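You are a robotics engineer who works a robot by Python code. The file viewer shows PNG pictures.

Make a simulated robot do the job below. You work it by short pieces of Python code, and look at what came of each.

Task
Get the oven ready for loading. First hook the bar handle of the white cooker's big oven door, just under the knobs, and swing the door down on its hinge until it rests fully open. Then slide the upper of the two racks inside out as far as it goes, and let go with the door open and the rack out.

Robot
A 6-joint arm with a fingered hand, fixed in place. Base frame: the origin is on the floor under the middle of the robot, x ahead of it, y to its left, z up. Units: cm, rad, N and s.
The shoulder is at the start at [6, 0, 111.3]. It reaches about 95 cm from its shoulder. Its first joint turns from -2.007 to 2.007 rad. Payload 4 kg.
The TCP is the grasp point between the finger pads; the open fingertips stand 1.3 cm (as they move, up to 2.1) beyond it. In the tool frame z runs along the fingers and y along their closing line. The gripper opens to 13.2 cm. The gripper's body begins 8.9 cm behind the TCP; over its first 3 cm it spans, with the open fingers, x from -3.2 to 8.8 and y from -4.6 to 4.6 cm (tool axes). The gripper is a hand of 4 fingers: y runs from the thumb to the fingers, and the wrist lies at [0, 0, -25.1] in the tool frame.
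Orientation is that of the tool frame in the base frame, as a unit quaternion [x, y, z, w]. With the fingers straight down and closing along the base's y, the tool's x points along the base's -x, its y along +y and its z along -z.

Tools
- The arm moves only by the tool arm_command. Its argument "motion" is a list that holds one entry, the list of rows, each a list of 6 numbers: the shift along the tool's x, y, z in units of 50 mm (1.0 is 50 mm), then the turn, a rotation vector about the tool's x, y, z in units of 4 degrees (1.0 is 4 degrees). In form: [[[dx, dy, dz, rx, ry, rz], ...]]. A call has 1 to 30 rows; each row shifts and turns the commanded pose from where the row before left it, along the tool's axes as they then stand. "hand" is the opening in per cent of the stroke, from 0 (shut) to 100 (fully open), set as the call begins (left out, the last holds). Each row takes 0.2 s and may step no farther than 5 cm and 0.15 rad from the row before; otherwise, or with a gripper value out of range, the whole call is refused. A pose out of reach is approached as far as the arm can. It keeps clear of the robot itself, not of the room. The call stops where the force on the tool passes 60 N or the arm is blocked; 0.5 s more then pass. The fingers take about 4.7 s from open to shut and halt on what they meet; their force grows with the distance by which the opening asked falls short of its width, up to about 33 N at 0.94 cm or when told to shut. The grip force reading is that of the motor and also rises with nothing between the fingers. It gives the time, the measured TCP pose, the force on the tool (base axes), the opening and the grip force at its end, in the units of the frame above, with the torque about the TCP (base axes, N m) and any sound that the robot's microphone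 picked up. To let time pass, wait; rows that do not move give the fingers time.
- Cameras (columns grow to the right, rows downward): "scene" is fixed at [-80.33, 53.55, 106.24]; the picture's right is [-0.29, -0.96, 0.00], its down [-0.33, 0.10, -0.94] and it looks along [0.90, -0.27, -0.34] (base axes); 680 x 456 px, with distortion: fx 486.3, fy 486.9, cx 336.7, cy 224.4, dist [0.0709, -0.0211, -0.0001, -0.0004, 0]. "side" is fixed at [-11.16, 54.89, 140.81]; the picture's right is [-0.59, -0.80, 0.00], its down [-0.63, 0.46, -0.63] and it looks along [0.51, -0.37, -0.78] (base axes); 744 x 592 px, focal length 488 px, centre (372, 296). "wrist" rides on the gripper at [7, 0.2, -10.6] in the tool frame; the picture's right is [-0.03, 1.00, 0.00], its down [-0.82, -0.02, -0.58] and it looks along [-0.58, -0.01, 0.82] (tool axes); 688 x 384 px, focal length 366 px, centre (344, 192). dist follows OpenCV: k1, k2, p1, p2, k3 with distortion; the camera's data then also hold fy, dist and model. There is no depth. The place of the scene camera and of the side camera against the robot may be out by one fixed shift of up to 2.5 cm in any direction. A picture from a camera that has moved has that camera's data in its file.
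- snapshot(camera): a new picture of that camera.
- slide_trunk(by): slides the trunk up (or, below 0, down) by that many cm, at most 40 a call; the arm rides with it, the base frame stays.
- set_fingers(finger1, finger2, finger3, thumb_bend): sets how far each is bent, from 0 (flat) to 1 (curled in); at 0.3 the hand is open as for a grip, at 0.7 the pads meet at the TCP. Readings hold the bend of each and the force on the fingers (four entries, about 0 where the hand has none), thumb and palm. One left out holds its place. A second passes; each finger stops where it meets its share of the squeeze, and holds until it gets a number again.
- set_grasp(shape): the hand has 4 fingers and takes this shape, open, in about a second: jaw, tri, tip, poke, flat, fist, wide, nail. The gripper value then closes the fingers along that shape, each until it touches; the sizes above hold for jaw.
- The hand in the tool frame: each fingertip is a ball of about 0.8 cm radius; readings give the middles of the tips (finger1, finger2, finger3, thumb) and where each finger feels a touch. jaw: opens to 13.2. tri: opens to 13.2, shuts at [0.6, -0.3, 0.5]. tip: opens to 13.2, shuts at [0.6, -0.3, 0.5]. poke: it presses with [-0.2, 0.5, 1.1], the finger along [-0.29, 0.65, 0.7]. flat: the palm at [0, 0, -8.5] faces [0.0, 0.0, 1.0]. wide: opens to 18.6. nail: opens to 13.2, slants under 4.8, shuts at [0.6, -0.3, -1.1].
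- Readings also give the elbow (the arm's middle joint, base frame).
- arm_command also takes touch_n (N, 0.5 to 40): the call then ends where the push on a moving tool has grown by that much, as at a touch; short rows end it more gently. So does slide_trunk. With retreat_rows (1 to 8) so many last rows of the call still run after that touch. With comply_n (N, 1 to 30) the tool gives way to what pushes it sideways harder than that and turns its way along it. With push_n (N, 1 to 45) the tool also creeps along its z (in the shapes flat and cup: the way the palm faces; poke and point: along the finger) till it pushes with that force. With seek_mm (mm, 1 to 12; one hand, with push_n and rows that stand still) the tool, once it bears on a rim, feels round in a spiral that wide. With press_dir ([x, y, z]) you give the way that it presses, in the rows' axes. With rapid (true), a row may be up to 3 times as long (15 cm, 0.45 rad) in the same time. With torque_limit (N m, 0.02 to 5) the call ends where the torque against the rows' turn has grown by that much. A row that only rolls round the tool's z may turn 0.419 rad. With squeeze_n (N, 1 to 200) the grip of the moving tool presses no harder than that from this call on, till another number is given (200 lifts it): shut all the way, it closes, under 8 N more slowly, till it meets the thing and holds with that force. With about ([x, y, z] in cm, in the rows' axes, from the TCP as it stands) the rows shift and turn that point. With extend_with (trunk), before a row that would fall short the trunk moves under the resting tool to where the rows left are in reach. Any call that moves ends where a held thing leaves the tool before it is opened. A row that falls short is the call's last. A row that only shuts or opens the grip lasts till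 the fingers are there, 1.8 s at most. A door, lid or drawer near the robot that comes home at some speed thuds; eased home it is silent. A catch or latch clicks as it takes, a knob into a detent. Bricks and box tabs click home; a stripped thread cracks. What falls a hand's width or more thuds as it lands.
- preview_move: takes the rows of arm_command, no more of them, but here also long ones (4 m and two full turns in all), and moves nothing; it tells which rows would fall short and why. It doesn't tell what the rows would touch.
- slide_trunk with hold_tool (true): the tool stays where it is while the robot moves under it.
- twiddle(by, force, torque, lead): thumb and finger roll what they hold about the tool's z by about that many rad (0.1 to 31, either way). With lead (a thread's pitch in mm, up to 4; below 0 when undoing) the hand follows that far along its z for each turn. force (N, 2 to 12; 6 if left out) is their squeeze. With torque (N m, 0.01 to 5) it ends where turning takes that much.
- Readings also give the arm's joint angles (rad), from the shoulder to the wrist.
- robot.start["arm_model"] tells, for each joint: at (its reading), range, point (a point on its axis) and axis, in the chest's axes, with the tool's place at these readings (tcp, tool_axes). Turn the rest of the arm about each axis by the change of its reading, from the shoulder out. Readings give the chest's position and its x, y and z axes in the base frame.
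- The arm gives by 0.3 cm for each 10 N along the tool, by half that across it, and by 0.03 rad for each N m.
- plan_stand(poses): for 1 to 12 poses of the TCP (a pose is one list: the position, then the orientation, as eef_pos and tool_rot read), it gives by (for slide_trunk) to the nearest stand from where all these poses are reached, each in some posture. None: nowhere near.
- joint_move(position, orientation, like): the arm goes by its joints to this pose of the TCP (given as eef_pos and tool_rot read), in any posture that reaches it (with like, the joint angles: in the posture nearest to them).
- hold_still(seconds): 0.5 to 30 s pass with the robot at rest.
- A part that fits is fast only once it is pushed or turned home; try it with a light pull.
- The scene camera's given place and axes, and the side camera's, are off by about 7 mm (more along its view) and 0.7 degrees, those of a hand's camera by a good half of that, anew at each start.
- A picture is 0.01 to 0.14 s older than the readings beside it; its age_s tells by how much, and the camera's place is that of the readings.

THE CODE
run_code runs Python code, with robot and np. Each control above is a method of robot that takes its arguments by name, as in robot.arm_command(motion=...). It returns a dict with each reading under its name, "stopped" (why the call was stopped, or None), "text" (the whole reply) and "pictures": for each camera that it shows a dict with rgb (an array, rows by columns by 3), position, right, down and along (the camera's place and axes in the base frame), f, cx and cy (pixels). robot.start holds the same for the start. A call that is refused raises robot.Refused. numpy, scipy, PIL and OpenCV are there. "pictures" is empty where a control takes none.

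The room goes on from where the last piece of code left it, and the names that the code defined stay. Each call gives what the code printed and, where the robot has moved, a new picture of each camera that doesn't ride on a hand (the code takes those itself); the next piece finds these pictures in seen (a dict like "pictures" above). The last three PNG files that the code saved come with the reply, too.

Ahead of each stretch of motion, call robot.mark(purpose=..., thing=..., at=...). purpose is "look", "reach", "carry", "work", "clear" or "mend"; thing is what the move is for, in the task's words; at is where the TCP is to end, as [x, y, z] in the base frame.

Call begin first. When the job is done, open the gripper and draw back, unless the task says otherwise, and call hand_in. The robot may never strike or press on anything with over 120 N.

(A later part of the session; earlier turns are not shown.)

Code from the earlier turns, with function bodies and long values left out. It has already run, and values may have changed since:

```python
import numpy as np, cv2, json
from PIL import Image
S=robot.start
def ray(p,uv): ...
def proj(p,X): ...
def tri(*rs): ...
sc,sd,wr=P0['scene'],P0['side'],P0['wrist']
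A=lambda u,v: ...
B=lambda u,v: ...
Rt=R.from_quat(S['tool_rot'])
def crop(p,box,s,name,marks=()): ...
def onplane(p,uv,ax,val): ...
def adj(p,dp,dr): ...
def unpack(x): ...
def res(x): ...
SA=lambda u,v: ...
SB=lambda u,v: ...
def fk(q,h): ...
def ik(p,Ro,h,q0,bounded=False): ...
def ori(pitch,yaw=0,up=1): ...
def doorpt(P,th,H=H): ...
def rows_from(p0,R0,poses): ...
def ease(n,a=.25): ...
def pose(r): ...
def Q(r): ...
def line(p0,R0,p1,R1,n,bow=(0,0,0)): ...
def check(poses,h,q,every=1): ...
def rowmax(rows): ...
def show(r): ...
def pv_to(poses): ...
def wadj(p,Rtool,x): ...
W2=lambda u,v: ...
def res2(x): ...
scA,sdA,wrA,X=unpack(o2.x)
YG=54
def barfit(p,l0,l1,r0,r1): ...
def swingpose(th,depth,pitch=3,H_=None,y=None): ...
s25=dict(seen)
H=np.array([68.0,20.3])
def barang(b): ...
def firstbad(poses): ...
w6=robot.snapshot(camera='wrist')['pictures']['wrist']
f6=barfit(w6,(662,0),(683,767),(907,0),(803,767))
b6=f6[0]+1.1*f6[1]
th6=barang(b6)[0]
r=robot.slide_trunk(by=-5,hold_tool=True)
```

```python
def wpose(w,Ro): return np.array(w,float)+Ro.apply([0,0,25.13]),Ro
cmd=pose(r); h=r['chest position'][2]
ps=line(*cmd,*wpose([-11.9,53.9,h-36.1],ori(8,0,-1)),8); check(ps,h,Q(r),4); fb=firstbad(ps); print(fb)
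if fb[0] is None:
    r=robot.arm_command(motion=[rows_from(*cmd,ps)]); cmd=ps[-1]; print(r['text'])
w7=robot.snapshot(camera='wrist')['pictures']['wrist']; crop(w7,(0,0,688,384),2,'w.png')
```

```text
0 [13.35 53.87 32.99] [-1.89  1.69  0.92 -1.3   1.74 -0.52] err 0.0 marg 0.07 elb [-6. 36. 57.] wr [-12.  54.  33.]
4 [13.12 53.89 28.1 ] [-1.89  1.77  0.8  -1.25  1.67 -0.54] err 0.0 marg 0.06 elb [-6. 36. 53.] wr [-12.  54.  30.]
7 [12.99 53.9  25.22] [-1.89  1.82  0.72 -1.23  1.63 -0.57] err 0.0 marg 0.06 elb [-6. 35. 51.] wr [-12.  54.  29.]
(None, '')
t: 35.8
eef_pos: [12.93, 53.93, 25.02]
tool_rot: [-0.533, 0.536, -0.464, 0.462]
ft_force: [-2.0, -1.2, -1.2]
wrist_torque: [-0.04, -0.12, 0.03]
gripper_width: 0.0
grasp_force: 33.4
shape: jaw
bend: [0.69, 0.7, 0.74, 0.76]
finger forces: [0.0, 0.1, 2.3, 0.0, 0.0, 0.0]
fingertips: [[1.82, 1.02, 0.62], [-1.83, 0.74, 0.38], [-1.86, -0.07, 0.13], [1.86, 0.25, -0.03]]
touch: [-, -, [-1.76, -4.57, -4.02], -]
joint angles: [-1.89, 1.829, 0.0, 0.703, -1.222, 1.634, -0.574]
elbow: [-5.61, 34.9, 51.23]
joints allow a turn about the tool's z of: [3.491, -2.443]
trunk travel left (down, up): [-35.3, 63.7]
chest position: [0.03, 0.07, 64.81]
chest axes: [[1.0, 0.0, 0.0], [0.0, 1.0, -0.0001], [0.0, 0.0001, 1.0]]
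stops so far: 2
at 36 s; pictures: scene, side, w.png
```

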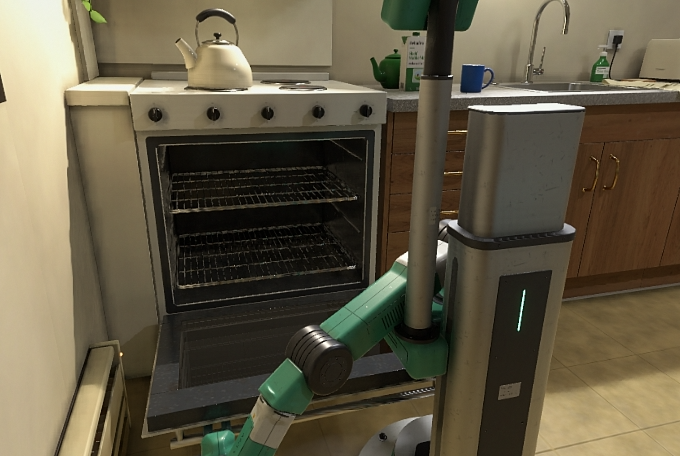

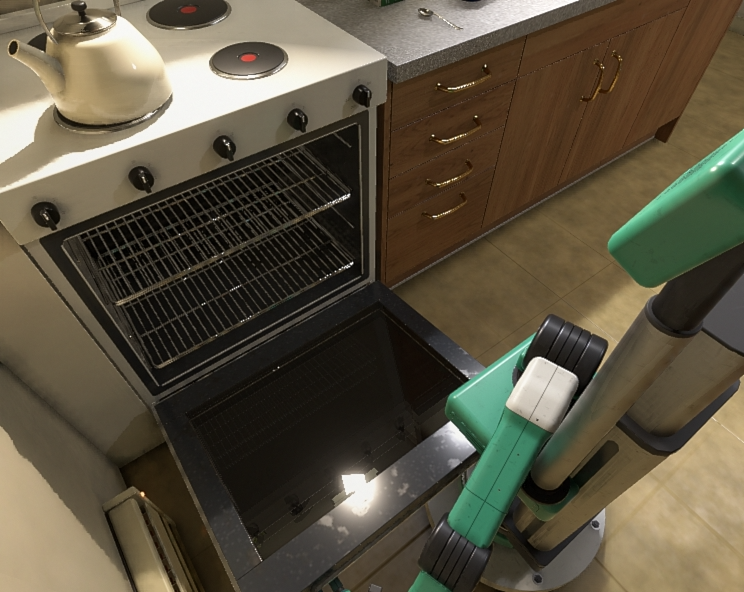

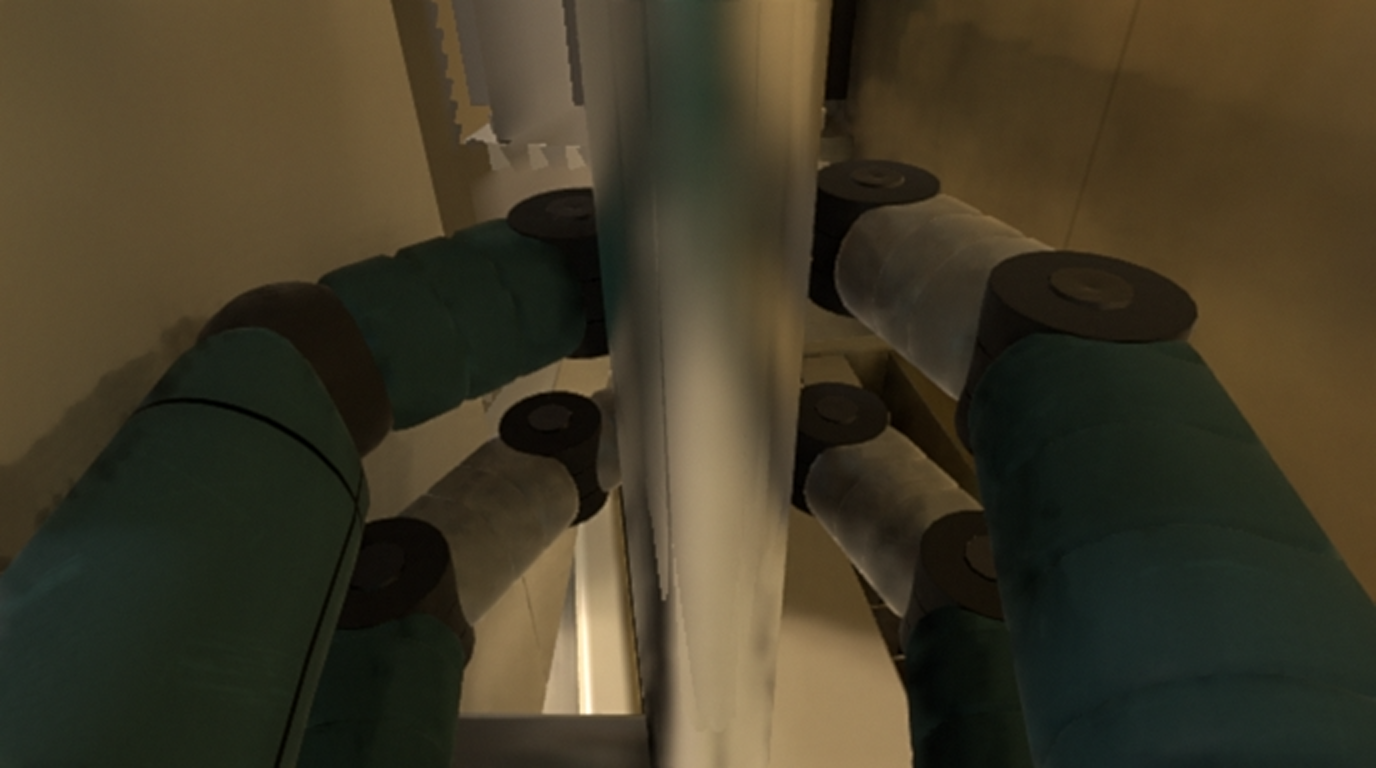

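```python
f7=barfit(w7,(576,0),(650,767),(832,0),(770,767)); b7=f7[0]+1.1*f7[1]; th7=barang(b7)[0]; print(b7,barang(b7))
gap=r['chest position'][2]-18.5-doorpt([72.5,82.4],th7,H)[1]; print('gap',gap)
r=robot.slide_trunk(by=-round(gap-2.5,1),hold_tool=True); show(r)
if r['stopped'] is None:
    cmd=pose(r); h=r['chest position'][2]
    ps=line(*cmd,*wpose([-11.9,53.9,h-36.1],ori(6,0,-1)),9); fb=firstbad(ps); print(fb)
    if fb[0] is None:
        r=robot.arm_command(motion=[rows_from(*cmd,ps)],touch_n=18); cmd=ps[-1]; print(r['text'])
w8=robot.snapshot(camera='wrist')['pictures']['wrist']; crop(w8,(0,0,688,384),2,'w.png')
```

```text
[ 9.33 25.32] (np.float64(79.6903424365811), np.float64(-0.1649915383805265))
gap 10.468736949230497
stopped None
  t 37.6
  eef_pos [12.95, 53.88, 24.97]
  tool_rot [-0.534, 0.535, -0.465, 0.462]
  ft_force [0.1, 0.6, -0.7]
  wrist_torque [-0.06, -0.26, 0.0]
  gripper_width 0.05
  grasp_force 33.0
  bend [0.69, 0.7, 0.74, 0.78]
  finger forces [0.1, 0.0, 4.5, 0.0, 2.2, 0.0]
  fingertips [[1.82, 1.02, 0.62], [-1.85, 0.76, 0.49], [-1.81, 0.01, 0.03], [1.94, 0.47, -0.11]]
  joint angles [-1.89, 1.576, 0.0, 1.051, -1.218, 1.604, -0.485]
  chest position [0.05, 0.03, 56.85]
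(None, '')
t: 41.0
eef_pos: [13.03, 54.01, 18.26]
tool_rot: [0.527, -0.526, 0.47, -0.474]
ft_force: [-0.7, 0.8, 0.1]
wrist_torque: [0.01, -0.04, -0.01]
gripper_width: 0.0
grasp_force: 31.2
shape: jaw
bend: [0.69, 0.7, 0.74, 0.78]
finger forces: [0.0, 0.1, 1.8, 0.0, 0.2, 0.0]
fingertips: [[1.82, 1.02, 0.62], [-1.85, 0.76, 0.49], [-1.71, -0.07, 0.07], [1.94, 0.47, -0.11]]
touch: [-, -, [-1.81, -4.61, -4.04], -]
joint angles: [-1.894, 1.815, 0.0, 0.733, -1.246, 1.653, -0.56]
elbow: [-5.9, 35.09, 43.66]
joints allow a turn about the tool's z of: [3.491, -2.443]
trunk travel left (down, up): [-27.3, 71.7]
chest position: [0.05, 0.02, 56.84]
chest axes: [[1.0, 0.0, 0.0], [0.0, 1.0, -0.0001], [0.0, 0.0001, 1.0]]
stops so far: 2
at 41 s; pictures: scene, side, w.png
```

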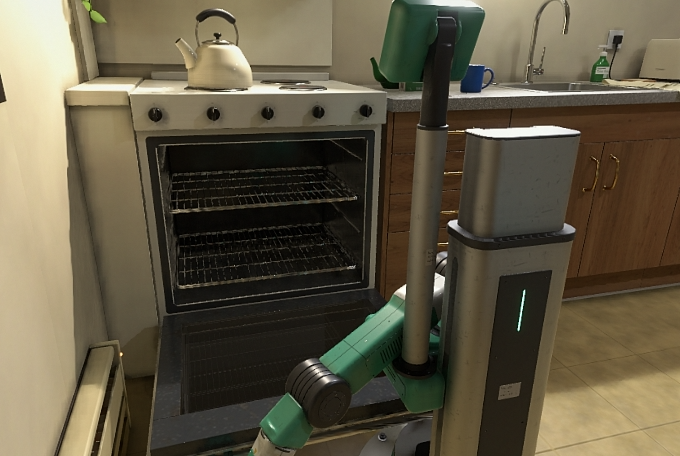

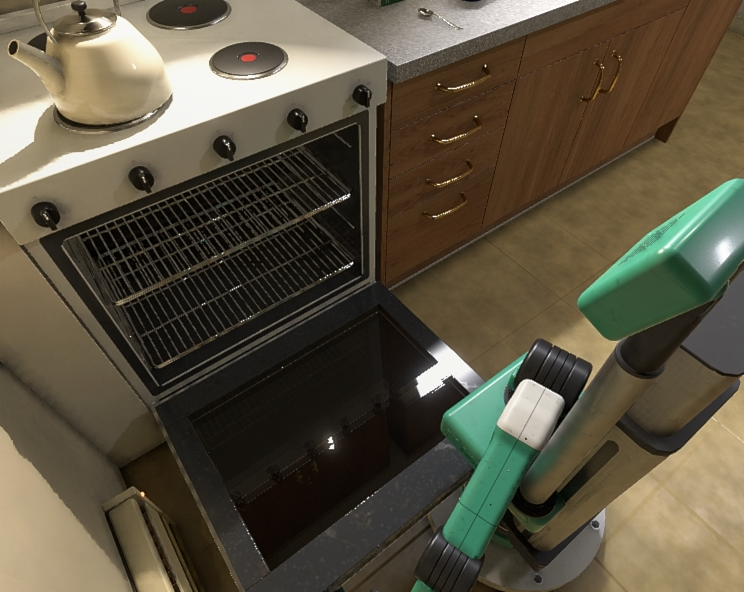

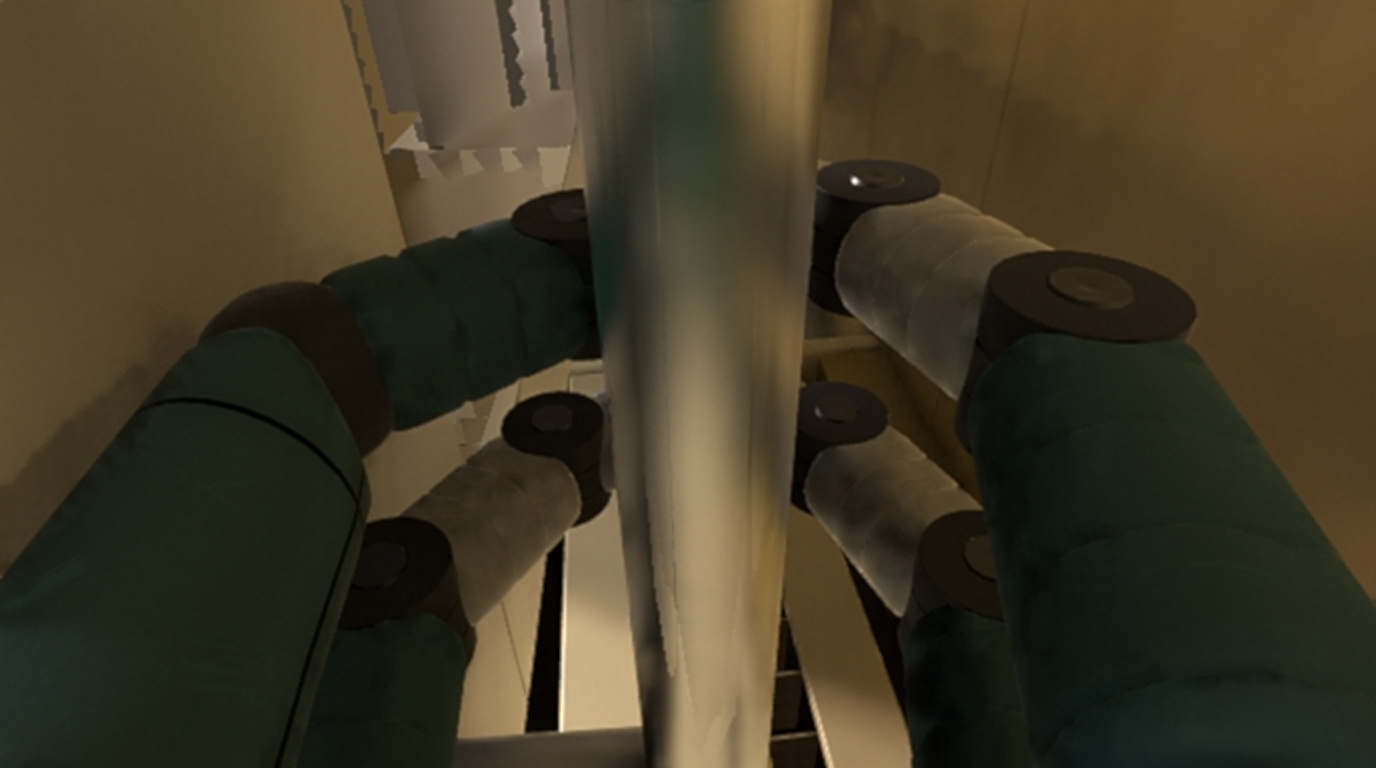

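```python
f8=barfit(w8,(566,0),(646,767),(830,0),(770,767)); b8=f8[0]+1.1*f8[1]; th8=barang(b8)[0]; print(b8,barang(b8))
gap=r['chest position'][2]-18.5-doorpt([72.5,82.4],th8,H)[1]; print('gap',gap)
r=robot.slide_trunk(by=-round(gap-2.0,1),hold_tool=True); show(r)
if r['stopped'] is None:
    cmd=pose(r); h=r['chest position'][2]
    ps=line(*cmd,*wpose([-11.9,53.9,h-36.0],ori(3,0,-1)),14,.15); fb=firstbad(ps); print(fb,ps[-1][0])
    if fb[0] is None:
        r=robot.arm_command(motion=[rows_from(*cmd,ps)],touch_n=11); cmd=ps[-1]; print(r['text'])
w9=robot.snapshot(camera='wrist')['pictures']['wrist']; crop(w9,(0,0,688,384),2,'w.png')
wt={'position':Rt.inv().apply(wr['position']-np.array(S['eef_pos'])),'f':wr['f'],'cx':344,'cy':192,**{k:Rt.inv().apply(wr[k]) for k in('right','down','along')}}
for n,uv in dict(pip0=(368,566),pip5=(215,598),dip0=(525,413),dip5=(358,430),dip13=(208,450)).items(): print(n,onplane(wt,W2(*uv),0,-0.85))
```

```text
[ 9.27 18.44] (np.float64(86.3892552668362), np.float64(-0.2840393367167664))
gap 9.638018901938231
stopped None
  t 42.9
  eef_pos [13.07, 53.98, 18.24]
  tool_rot [0.526, -0.525, 0.472, -0.474]
  ft_force [0.1, -0.8, -0.4]
  wrist_torque [-0.06, -0.11, -0.02]
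  gripper_width 0.02
  grasp_force 32.7
  bend [0.69, 0.7, 0.75, 0.78]
  finger forces [0.0, 0.0, 4.2, 0.0, 0.0, 0.0]
  fingertips [[1.82, 1.02, 0.62], [-1.85, 0.76, 0.49], [-1.8, 0.01, 0.0], [1.94, 0.47, -0.11]]
  joint angles [-1.892, 1.574, 0.0, 1.063, -1.241, 1.628, -0.478]
  chest position [-0.03, 0.04, 49.22]
(None, '') [13.2 53.9 11.9]
t: 45.0
eef_pos: [13.27, 54.14, 16.36]
tool_rot: [0.525, -0.521, 0.475, -0.476]
ft_force: [1.2, 0.0, -0.1]
wrist_torque: [-0.01, 0.01, 0.04]
gripper_width: 0.0
grasp_force: 3.1
shape: jaw
bend: [0.68, 0.7, 0.74, 0.75]
finger forces: [0.0, 0.0, 0.0, 0.0, 1.3, 0.0]
fingertips: [[1.74, 1.08, 0.72], [-1.85, 0.76, 0.49], [-1.81, -0.07, 0.11], [1.77, 0.29, -0.04]]
touch: [-, -, -, [1.75, -1.3, -2.81]]
joint angles: [-1.887, 1.637, 0.0, 0.983, -1.253, 1.641, -0.497]
elbow: [-6.26, 36.76, 43.03]
joints allow a turn about the tool's z of: [3.491, -2.443]
trunk travel left (down, up): [-19.9, 79.1]
chest position: [-0.03, 0.03, 49.2]
chest axes: [[1.0, 0.0, 0.0], [0.0, 1.0, 0.0], [0.0, 0.0, 1.0]]
stops so far: 2
stopped in row 7: the force on the tool changed by as much as was asked; the commanded pose now lies on the row's line, as far along as the tool got
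pip0 [-0.85 -4.42 -3.76]
pip5 [-0.85 -6.28 -4.27]
dip0 [-0.85 -2.88 -0.33]
dip5 [-0.85 -5.69 -0.73]
dip13 [-0.85 -8.04 -1.19]
at 45 s; pictures: scene, side, w.png
```

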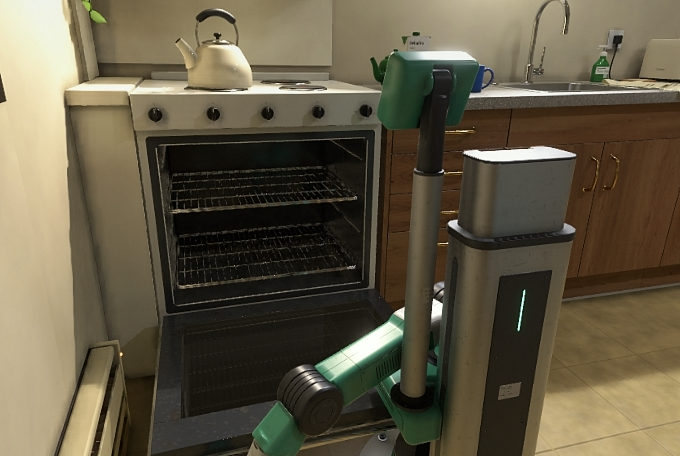

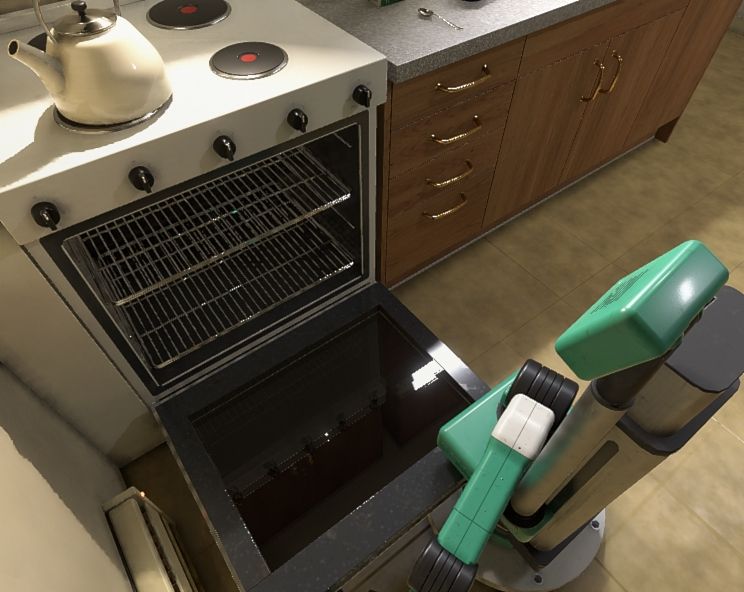

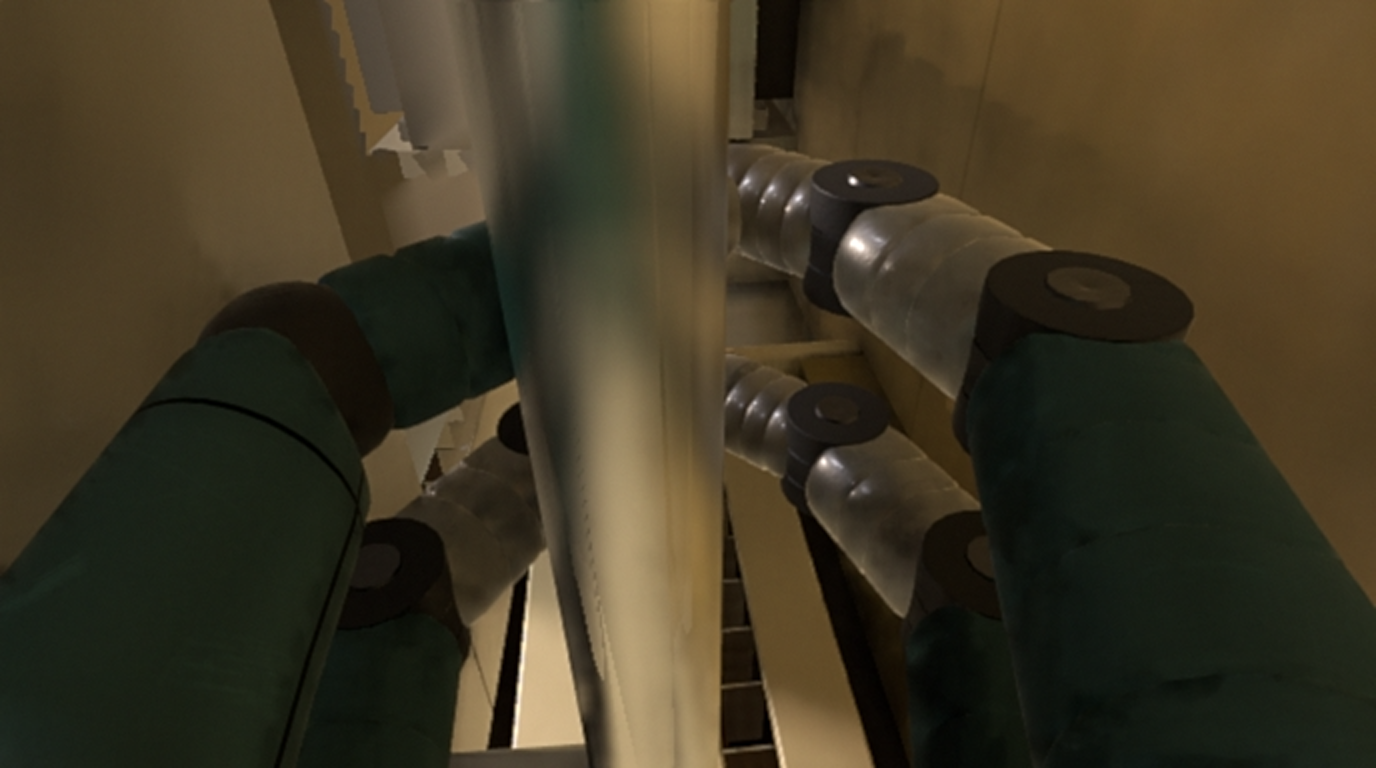

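```python
f9=barfit(w9,(446,0),(589,767),(730,0),(720,767)); b9=f9[0]+1.1*f9[1]; print(b9,barang(b9))
for z in(8,10,12,14,16):
    print(z,'cap',[round(float(np.linalg.norm(onplane(sdA,SA(*uv),2,z)[:2])),1) for uv in[(143,1110),(175,1020),(275,982),(370,1005),(170,1200),(230,1278)]],[round(float(np.linalg.norm(onplane(scA,uv,2,z)[:2])),1) for uv in[(395,445),(405,426),(425,416)]])
for z in(12,14,16,18): print(z,'plate',[onplane(sdA,SA(*uv),2,z)[:2].round(1).tolist() for uv in[(330,1038),(210,1145)]])
crop(s25['scene'],(340,390,460,456),8,'a.png')
crop(dict(sdA,rgb=seen['side']['rgb']),(130,260,560,592),3,'b.png',[[*doorpt([72.5,z],barang(b9)[0],H)[:1],y,doorpt([72.5,z],barang(b9)[0],H)[1]] for z in(22,40,60,82.4) for y in(-5.7,68)])
```

```text
[ 9.41 17.33] (np.float64(87.47499055247472), np.float64(-0.380551961049548))
8 cap [13.1, 15.1, 16.3, 17.3, 11.7, 12.3] [15.3, 17.7, 19.3]
10 cap [13.3, 14.6, 15.4, 16.2, 12.3, 13.0] [14.6, 16.1, 17.1]
12 cap [13.5, 14.3, 14.5, 15.1, 12.9, 13.7] [14.1, 14.7, 15.0]
14 cap [13.8, 13.9, 13.6, 13.9, 13.5, 14.3] [14.0, 13.5, 13.0]
16 cap [14.1, 13.7, 12.7, 12.8, 14.2, 15.0] [14.2, 12.6, 11.1]
12 plate [[4.7, -9.0], [4.3, 6.6]]
14 plate [[4.4, -8.0], [4.0, 7.4]]
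16 plate [[4.1, -7.0], [3.7, 8.1]]
18 plate [[3.9, -5.9], [3.5, 8.9]]
at 45 s; pictures: a.png, b.png
```

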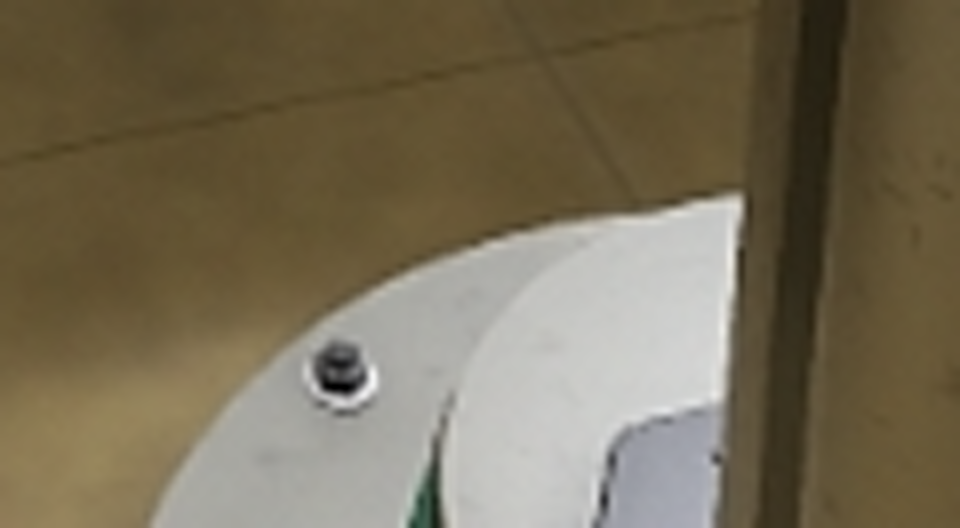

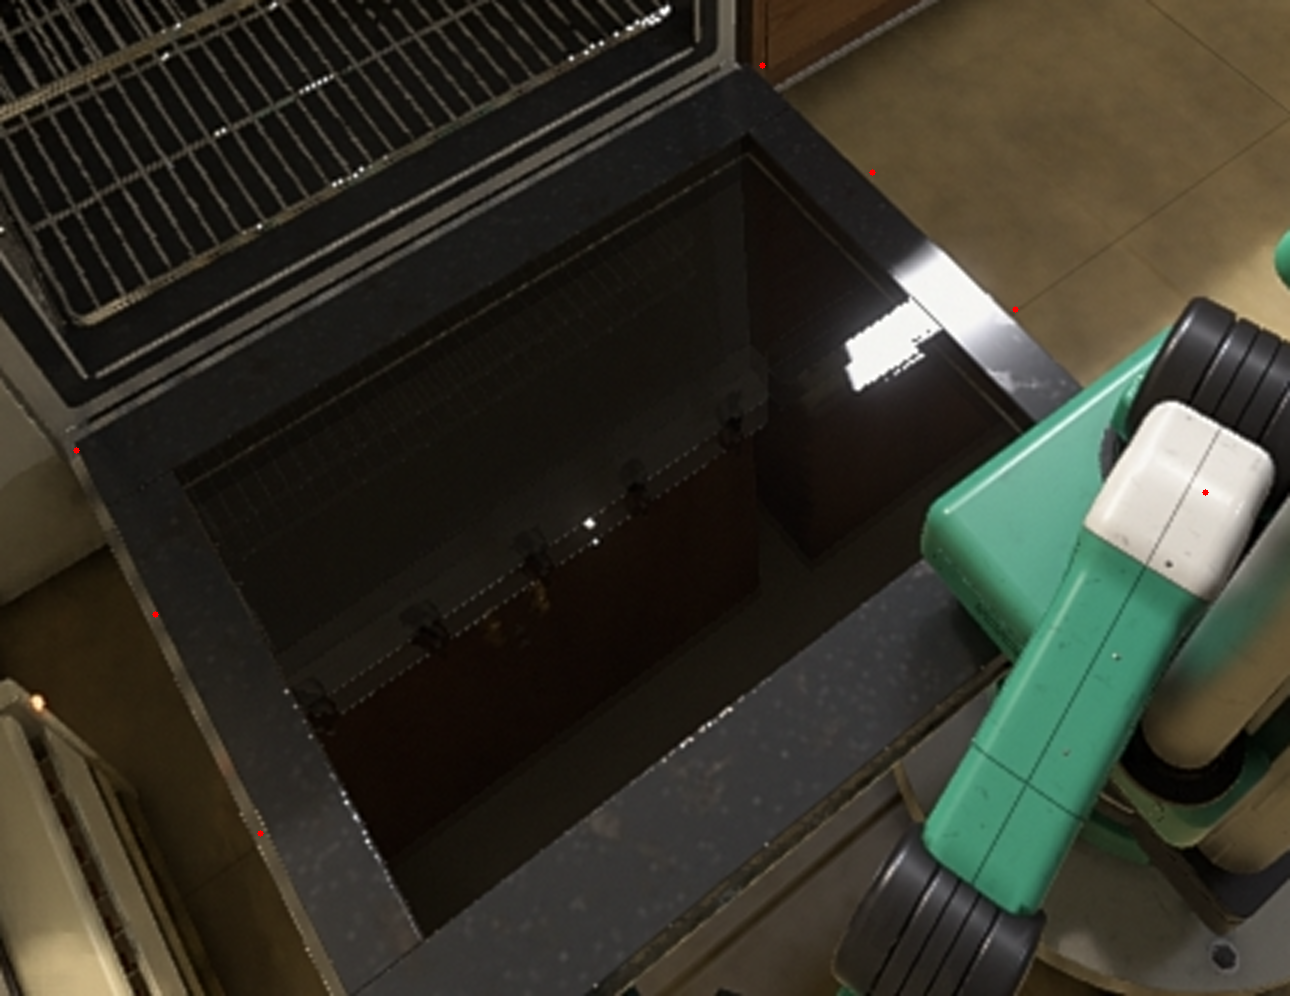

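```python
cmd=pose(r); s88=dict(seen)
ps=[(cmd[0]-[0,0,0.1*(i+1)],cmd[1]) for i in range(4)]; ps+=[ps[-1]]*2
robot.mark(purpose='work',thing='oven door',at=ps[-1][0].tolist())
r=robot.arm_command(motion=[rows_from(*cmd,ps)],touch_n=22); cmd=ps[-1] if r['stopped'] is None else pose(r); print(r['text'])
w10=robot.snapshot(camera='wrist')['pictures']['wrist']; crop(w10,(0,0,688,384),2,'w.png')
```

```text
t: 46.6
eef_pos: [13.15, 54.13, 15.96]
tool_rot: [0.524, -0.522, 0.475, -0.477]
ft_force: [-0.3, -0.3, -0.4]
mean force: [0.17, 0.05, -0.17]
wrist_torque: [0.02, 0.04, -0.02]
gripper_width: 0.12
grasp_force: 0.0
shape: jaw
bend: [0.71, 0.7, 0.7, 0.68]
finger forces: [0.0, 0.1, 0.0, 0.0, 0.1, 0.0]
fingertips: [[1.77, 0.42, 0.5], [-1.77, 0.64, 0.59], [-1.81, -0.75, 0.49], [1.78, -1.07, 0.47]]
joint angles: [-1.89, 1.651, 0.0, 0.962, -1.251, 1.648, -0.503]
elbow: [-6.18, 36.48, 42.2]
joints allow a turn about the tool's z of: [3.491, -2.443]
trunk travel left (down, up): [-19.9, 79.1]
chest position: [-0.03, 0.03, 49.22]
chest axes: [[1.0, 0.0, 0.0], [0.0, 1.0, 0.0], [0.0, 0.0, 1.0]]
stops so far: 2
at 47 s; pictures: scene, side, w.png
```

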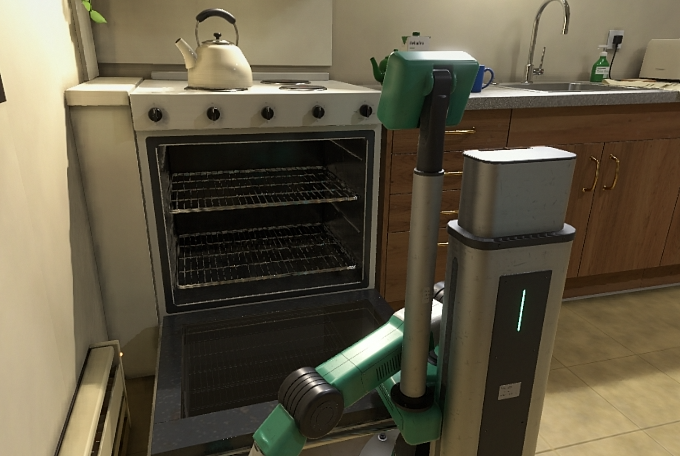

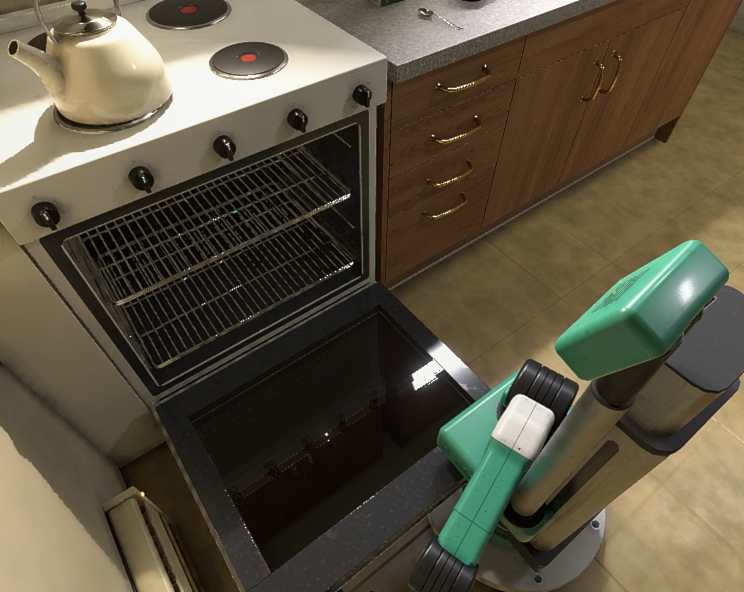

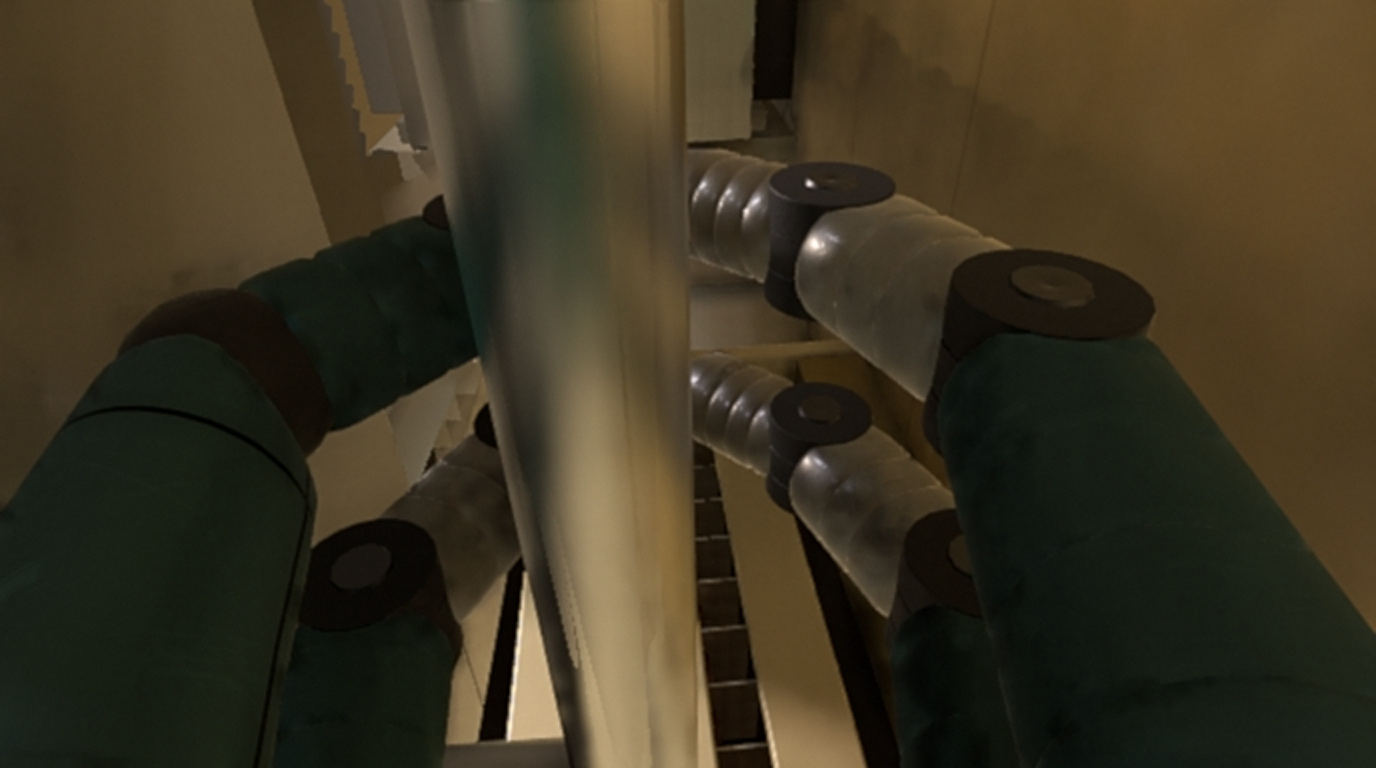

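```python
ps=[(cmd[0]-[0,0,0.12*(i+1)],cmd[1]) for i in range(10)]
robot.mark(purpose='work',thing='oven door',at=ps[-1][0].tolist())
r=robot.arm_command(motion=[rows_from(*cmd,ps)],touch_n=15); cmd=ps[-1] if r['stopped'] is None else pose(r); print(r['text'])
w11=robot.snapshot(camera='wrist')['pictures']['wrist']; crop(w11,(0,0,688,384),2,'w.png')
s=robot.snapshot(camera='side')['pictures']['side']
Image.fromarray(np.hstack([s88['side']['rgb'][330:592,200:480],s['rgb'][330:592,200:480]])).resize((1400,655),Image.BICUBIC).save('a.png')
```

```text
t: 49.4
eef_pos: [13.28, 54.14, 15.3]
tool_rot: [0.527, -0.524, 0.472, -0.474]
ft_force: [3.4, -1.0, 7.0]
wrist_torque: [-0.06, 0.23, 0.04]
gripper_width: 0.26
grasp_force: 33.2
shape: jaw
bend: [0.73, 0.72, 0.72, 0.68]
finger forces: [0.0, 0.1, 1.3, 0.0, 5.3, 0.0]
fingertips: [[1.79, 0.12, 0.36], [-1.83, 0.43, 0.37], [-1.87, -0.47, 0.32], [1.84, -0.79, 0.3]]
touch: [-, -, [-1.84, -2.48, -3.19], [1.87, -2.28, -2.9]]
joint angles: [-1.887, 1.663, 0.0, 0.948, -1.25, 1.634, -0.506]
elbow: [-5.85, 36.81, 41.71]
joints allow a turn about the tool's z of: [3.491, -2.443]
trunk travel left (down, up): [-19.9, 79.1]
chest position: [-0.03, 0.02, 49.21]
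chest axes: [[1.0, 0.0, 0.0001], [0.0, 1.0, 0.0004], [-0.0001, -0.0004, 1.0]]
stops so far: 2
stopped in row 10: the force on the tool changed by as much as was asked; the commanded pose now lies on the row's line, as far along as the tool got
at 49 s; pictures: scene, side, w.png, a.png
```

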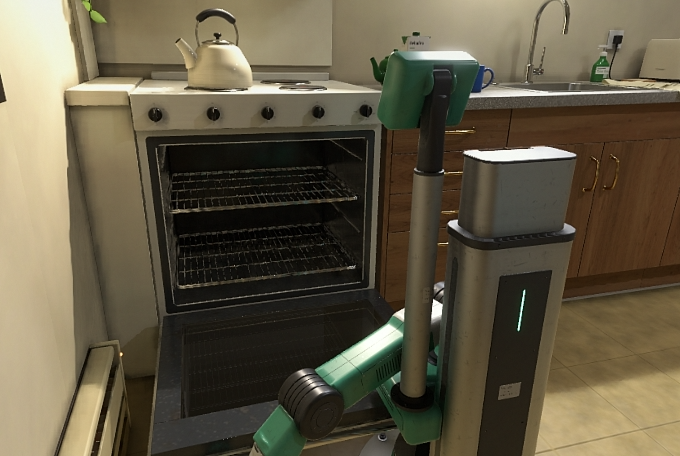

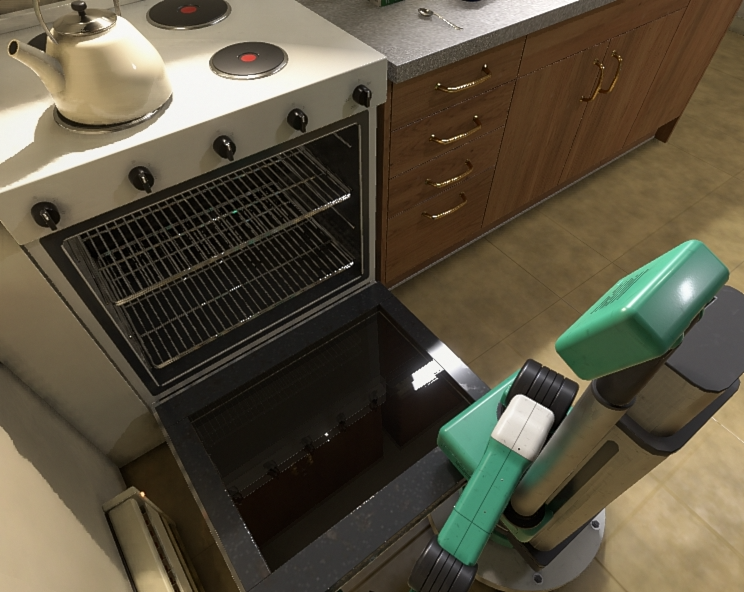

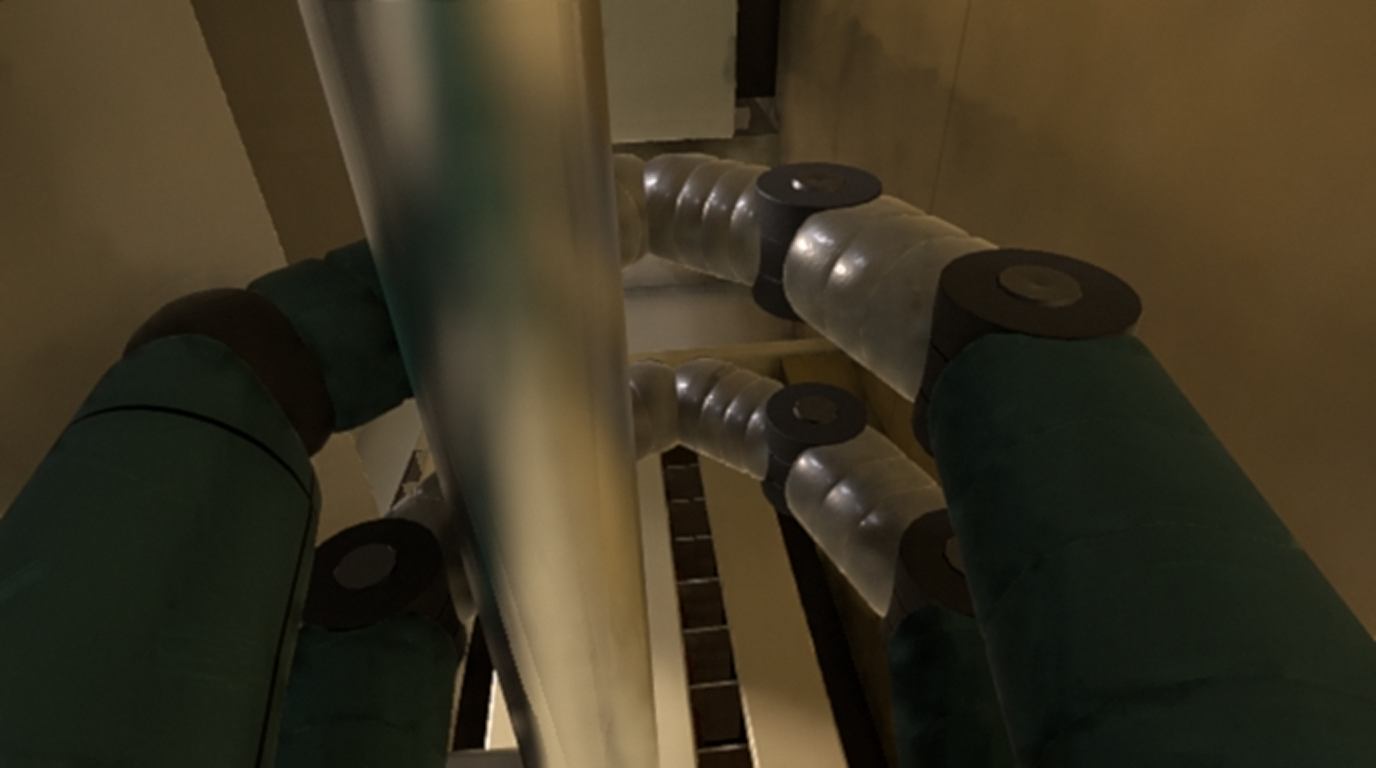

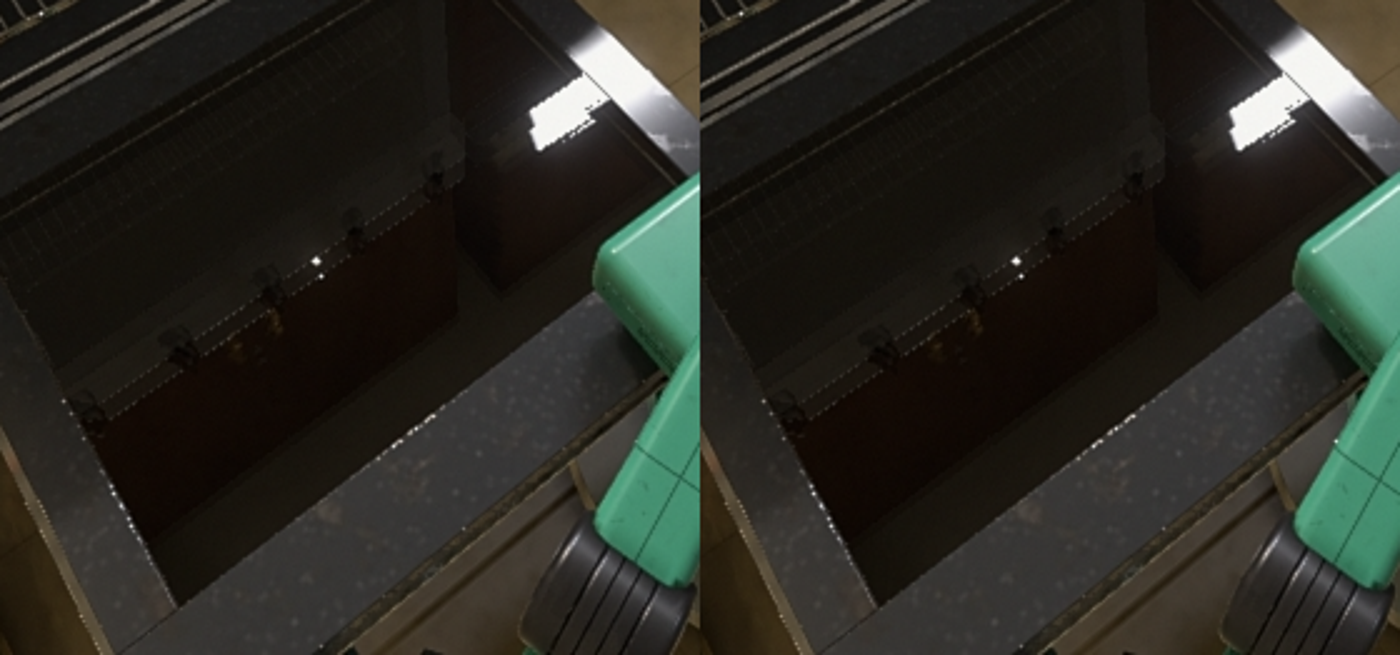

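```python
def avg(cam,n=4):
    ps_=[robot.snapshot(camera=cam)['pictures'][cam] for _ in range(n)]
    a=np.mean([p['rgb'].astype(float) for p in ps_],0); return dict(ps_[0],rgb=(255*(a/255)**.7).astype(np.uint8))
sdn=dict(sdA,rgb=avg('side')['rgb']); scn=dict(scA,rgb=avg('scene')['rgb'])
crop(sdn,(50,110,390,400),4,'a.png'); crop(scn,(140,130,390,320),6,'b.png')
```

```text
at 49 s; pictures: a.png, b.png
```

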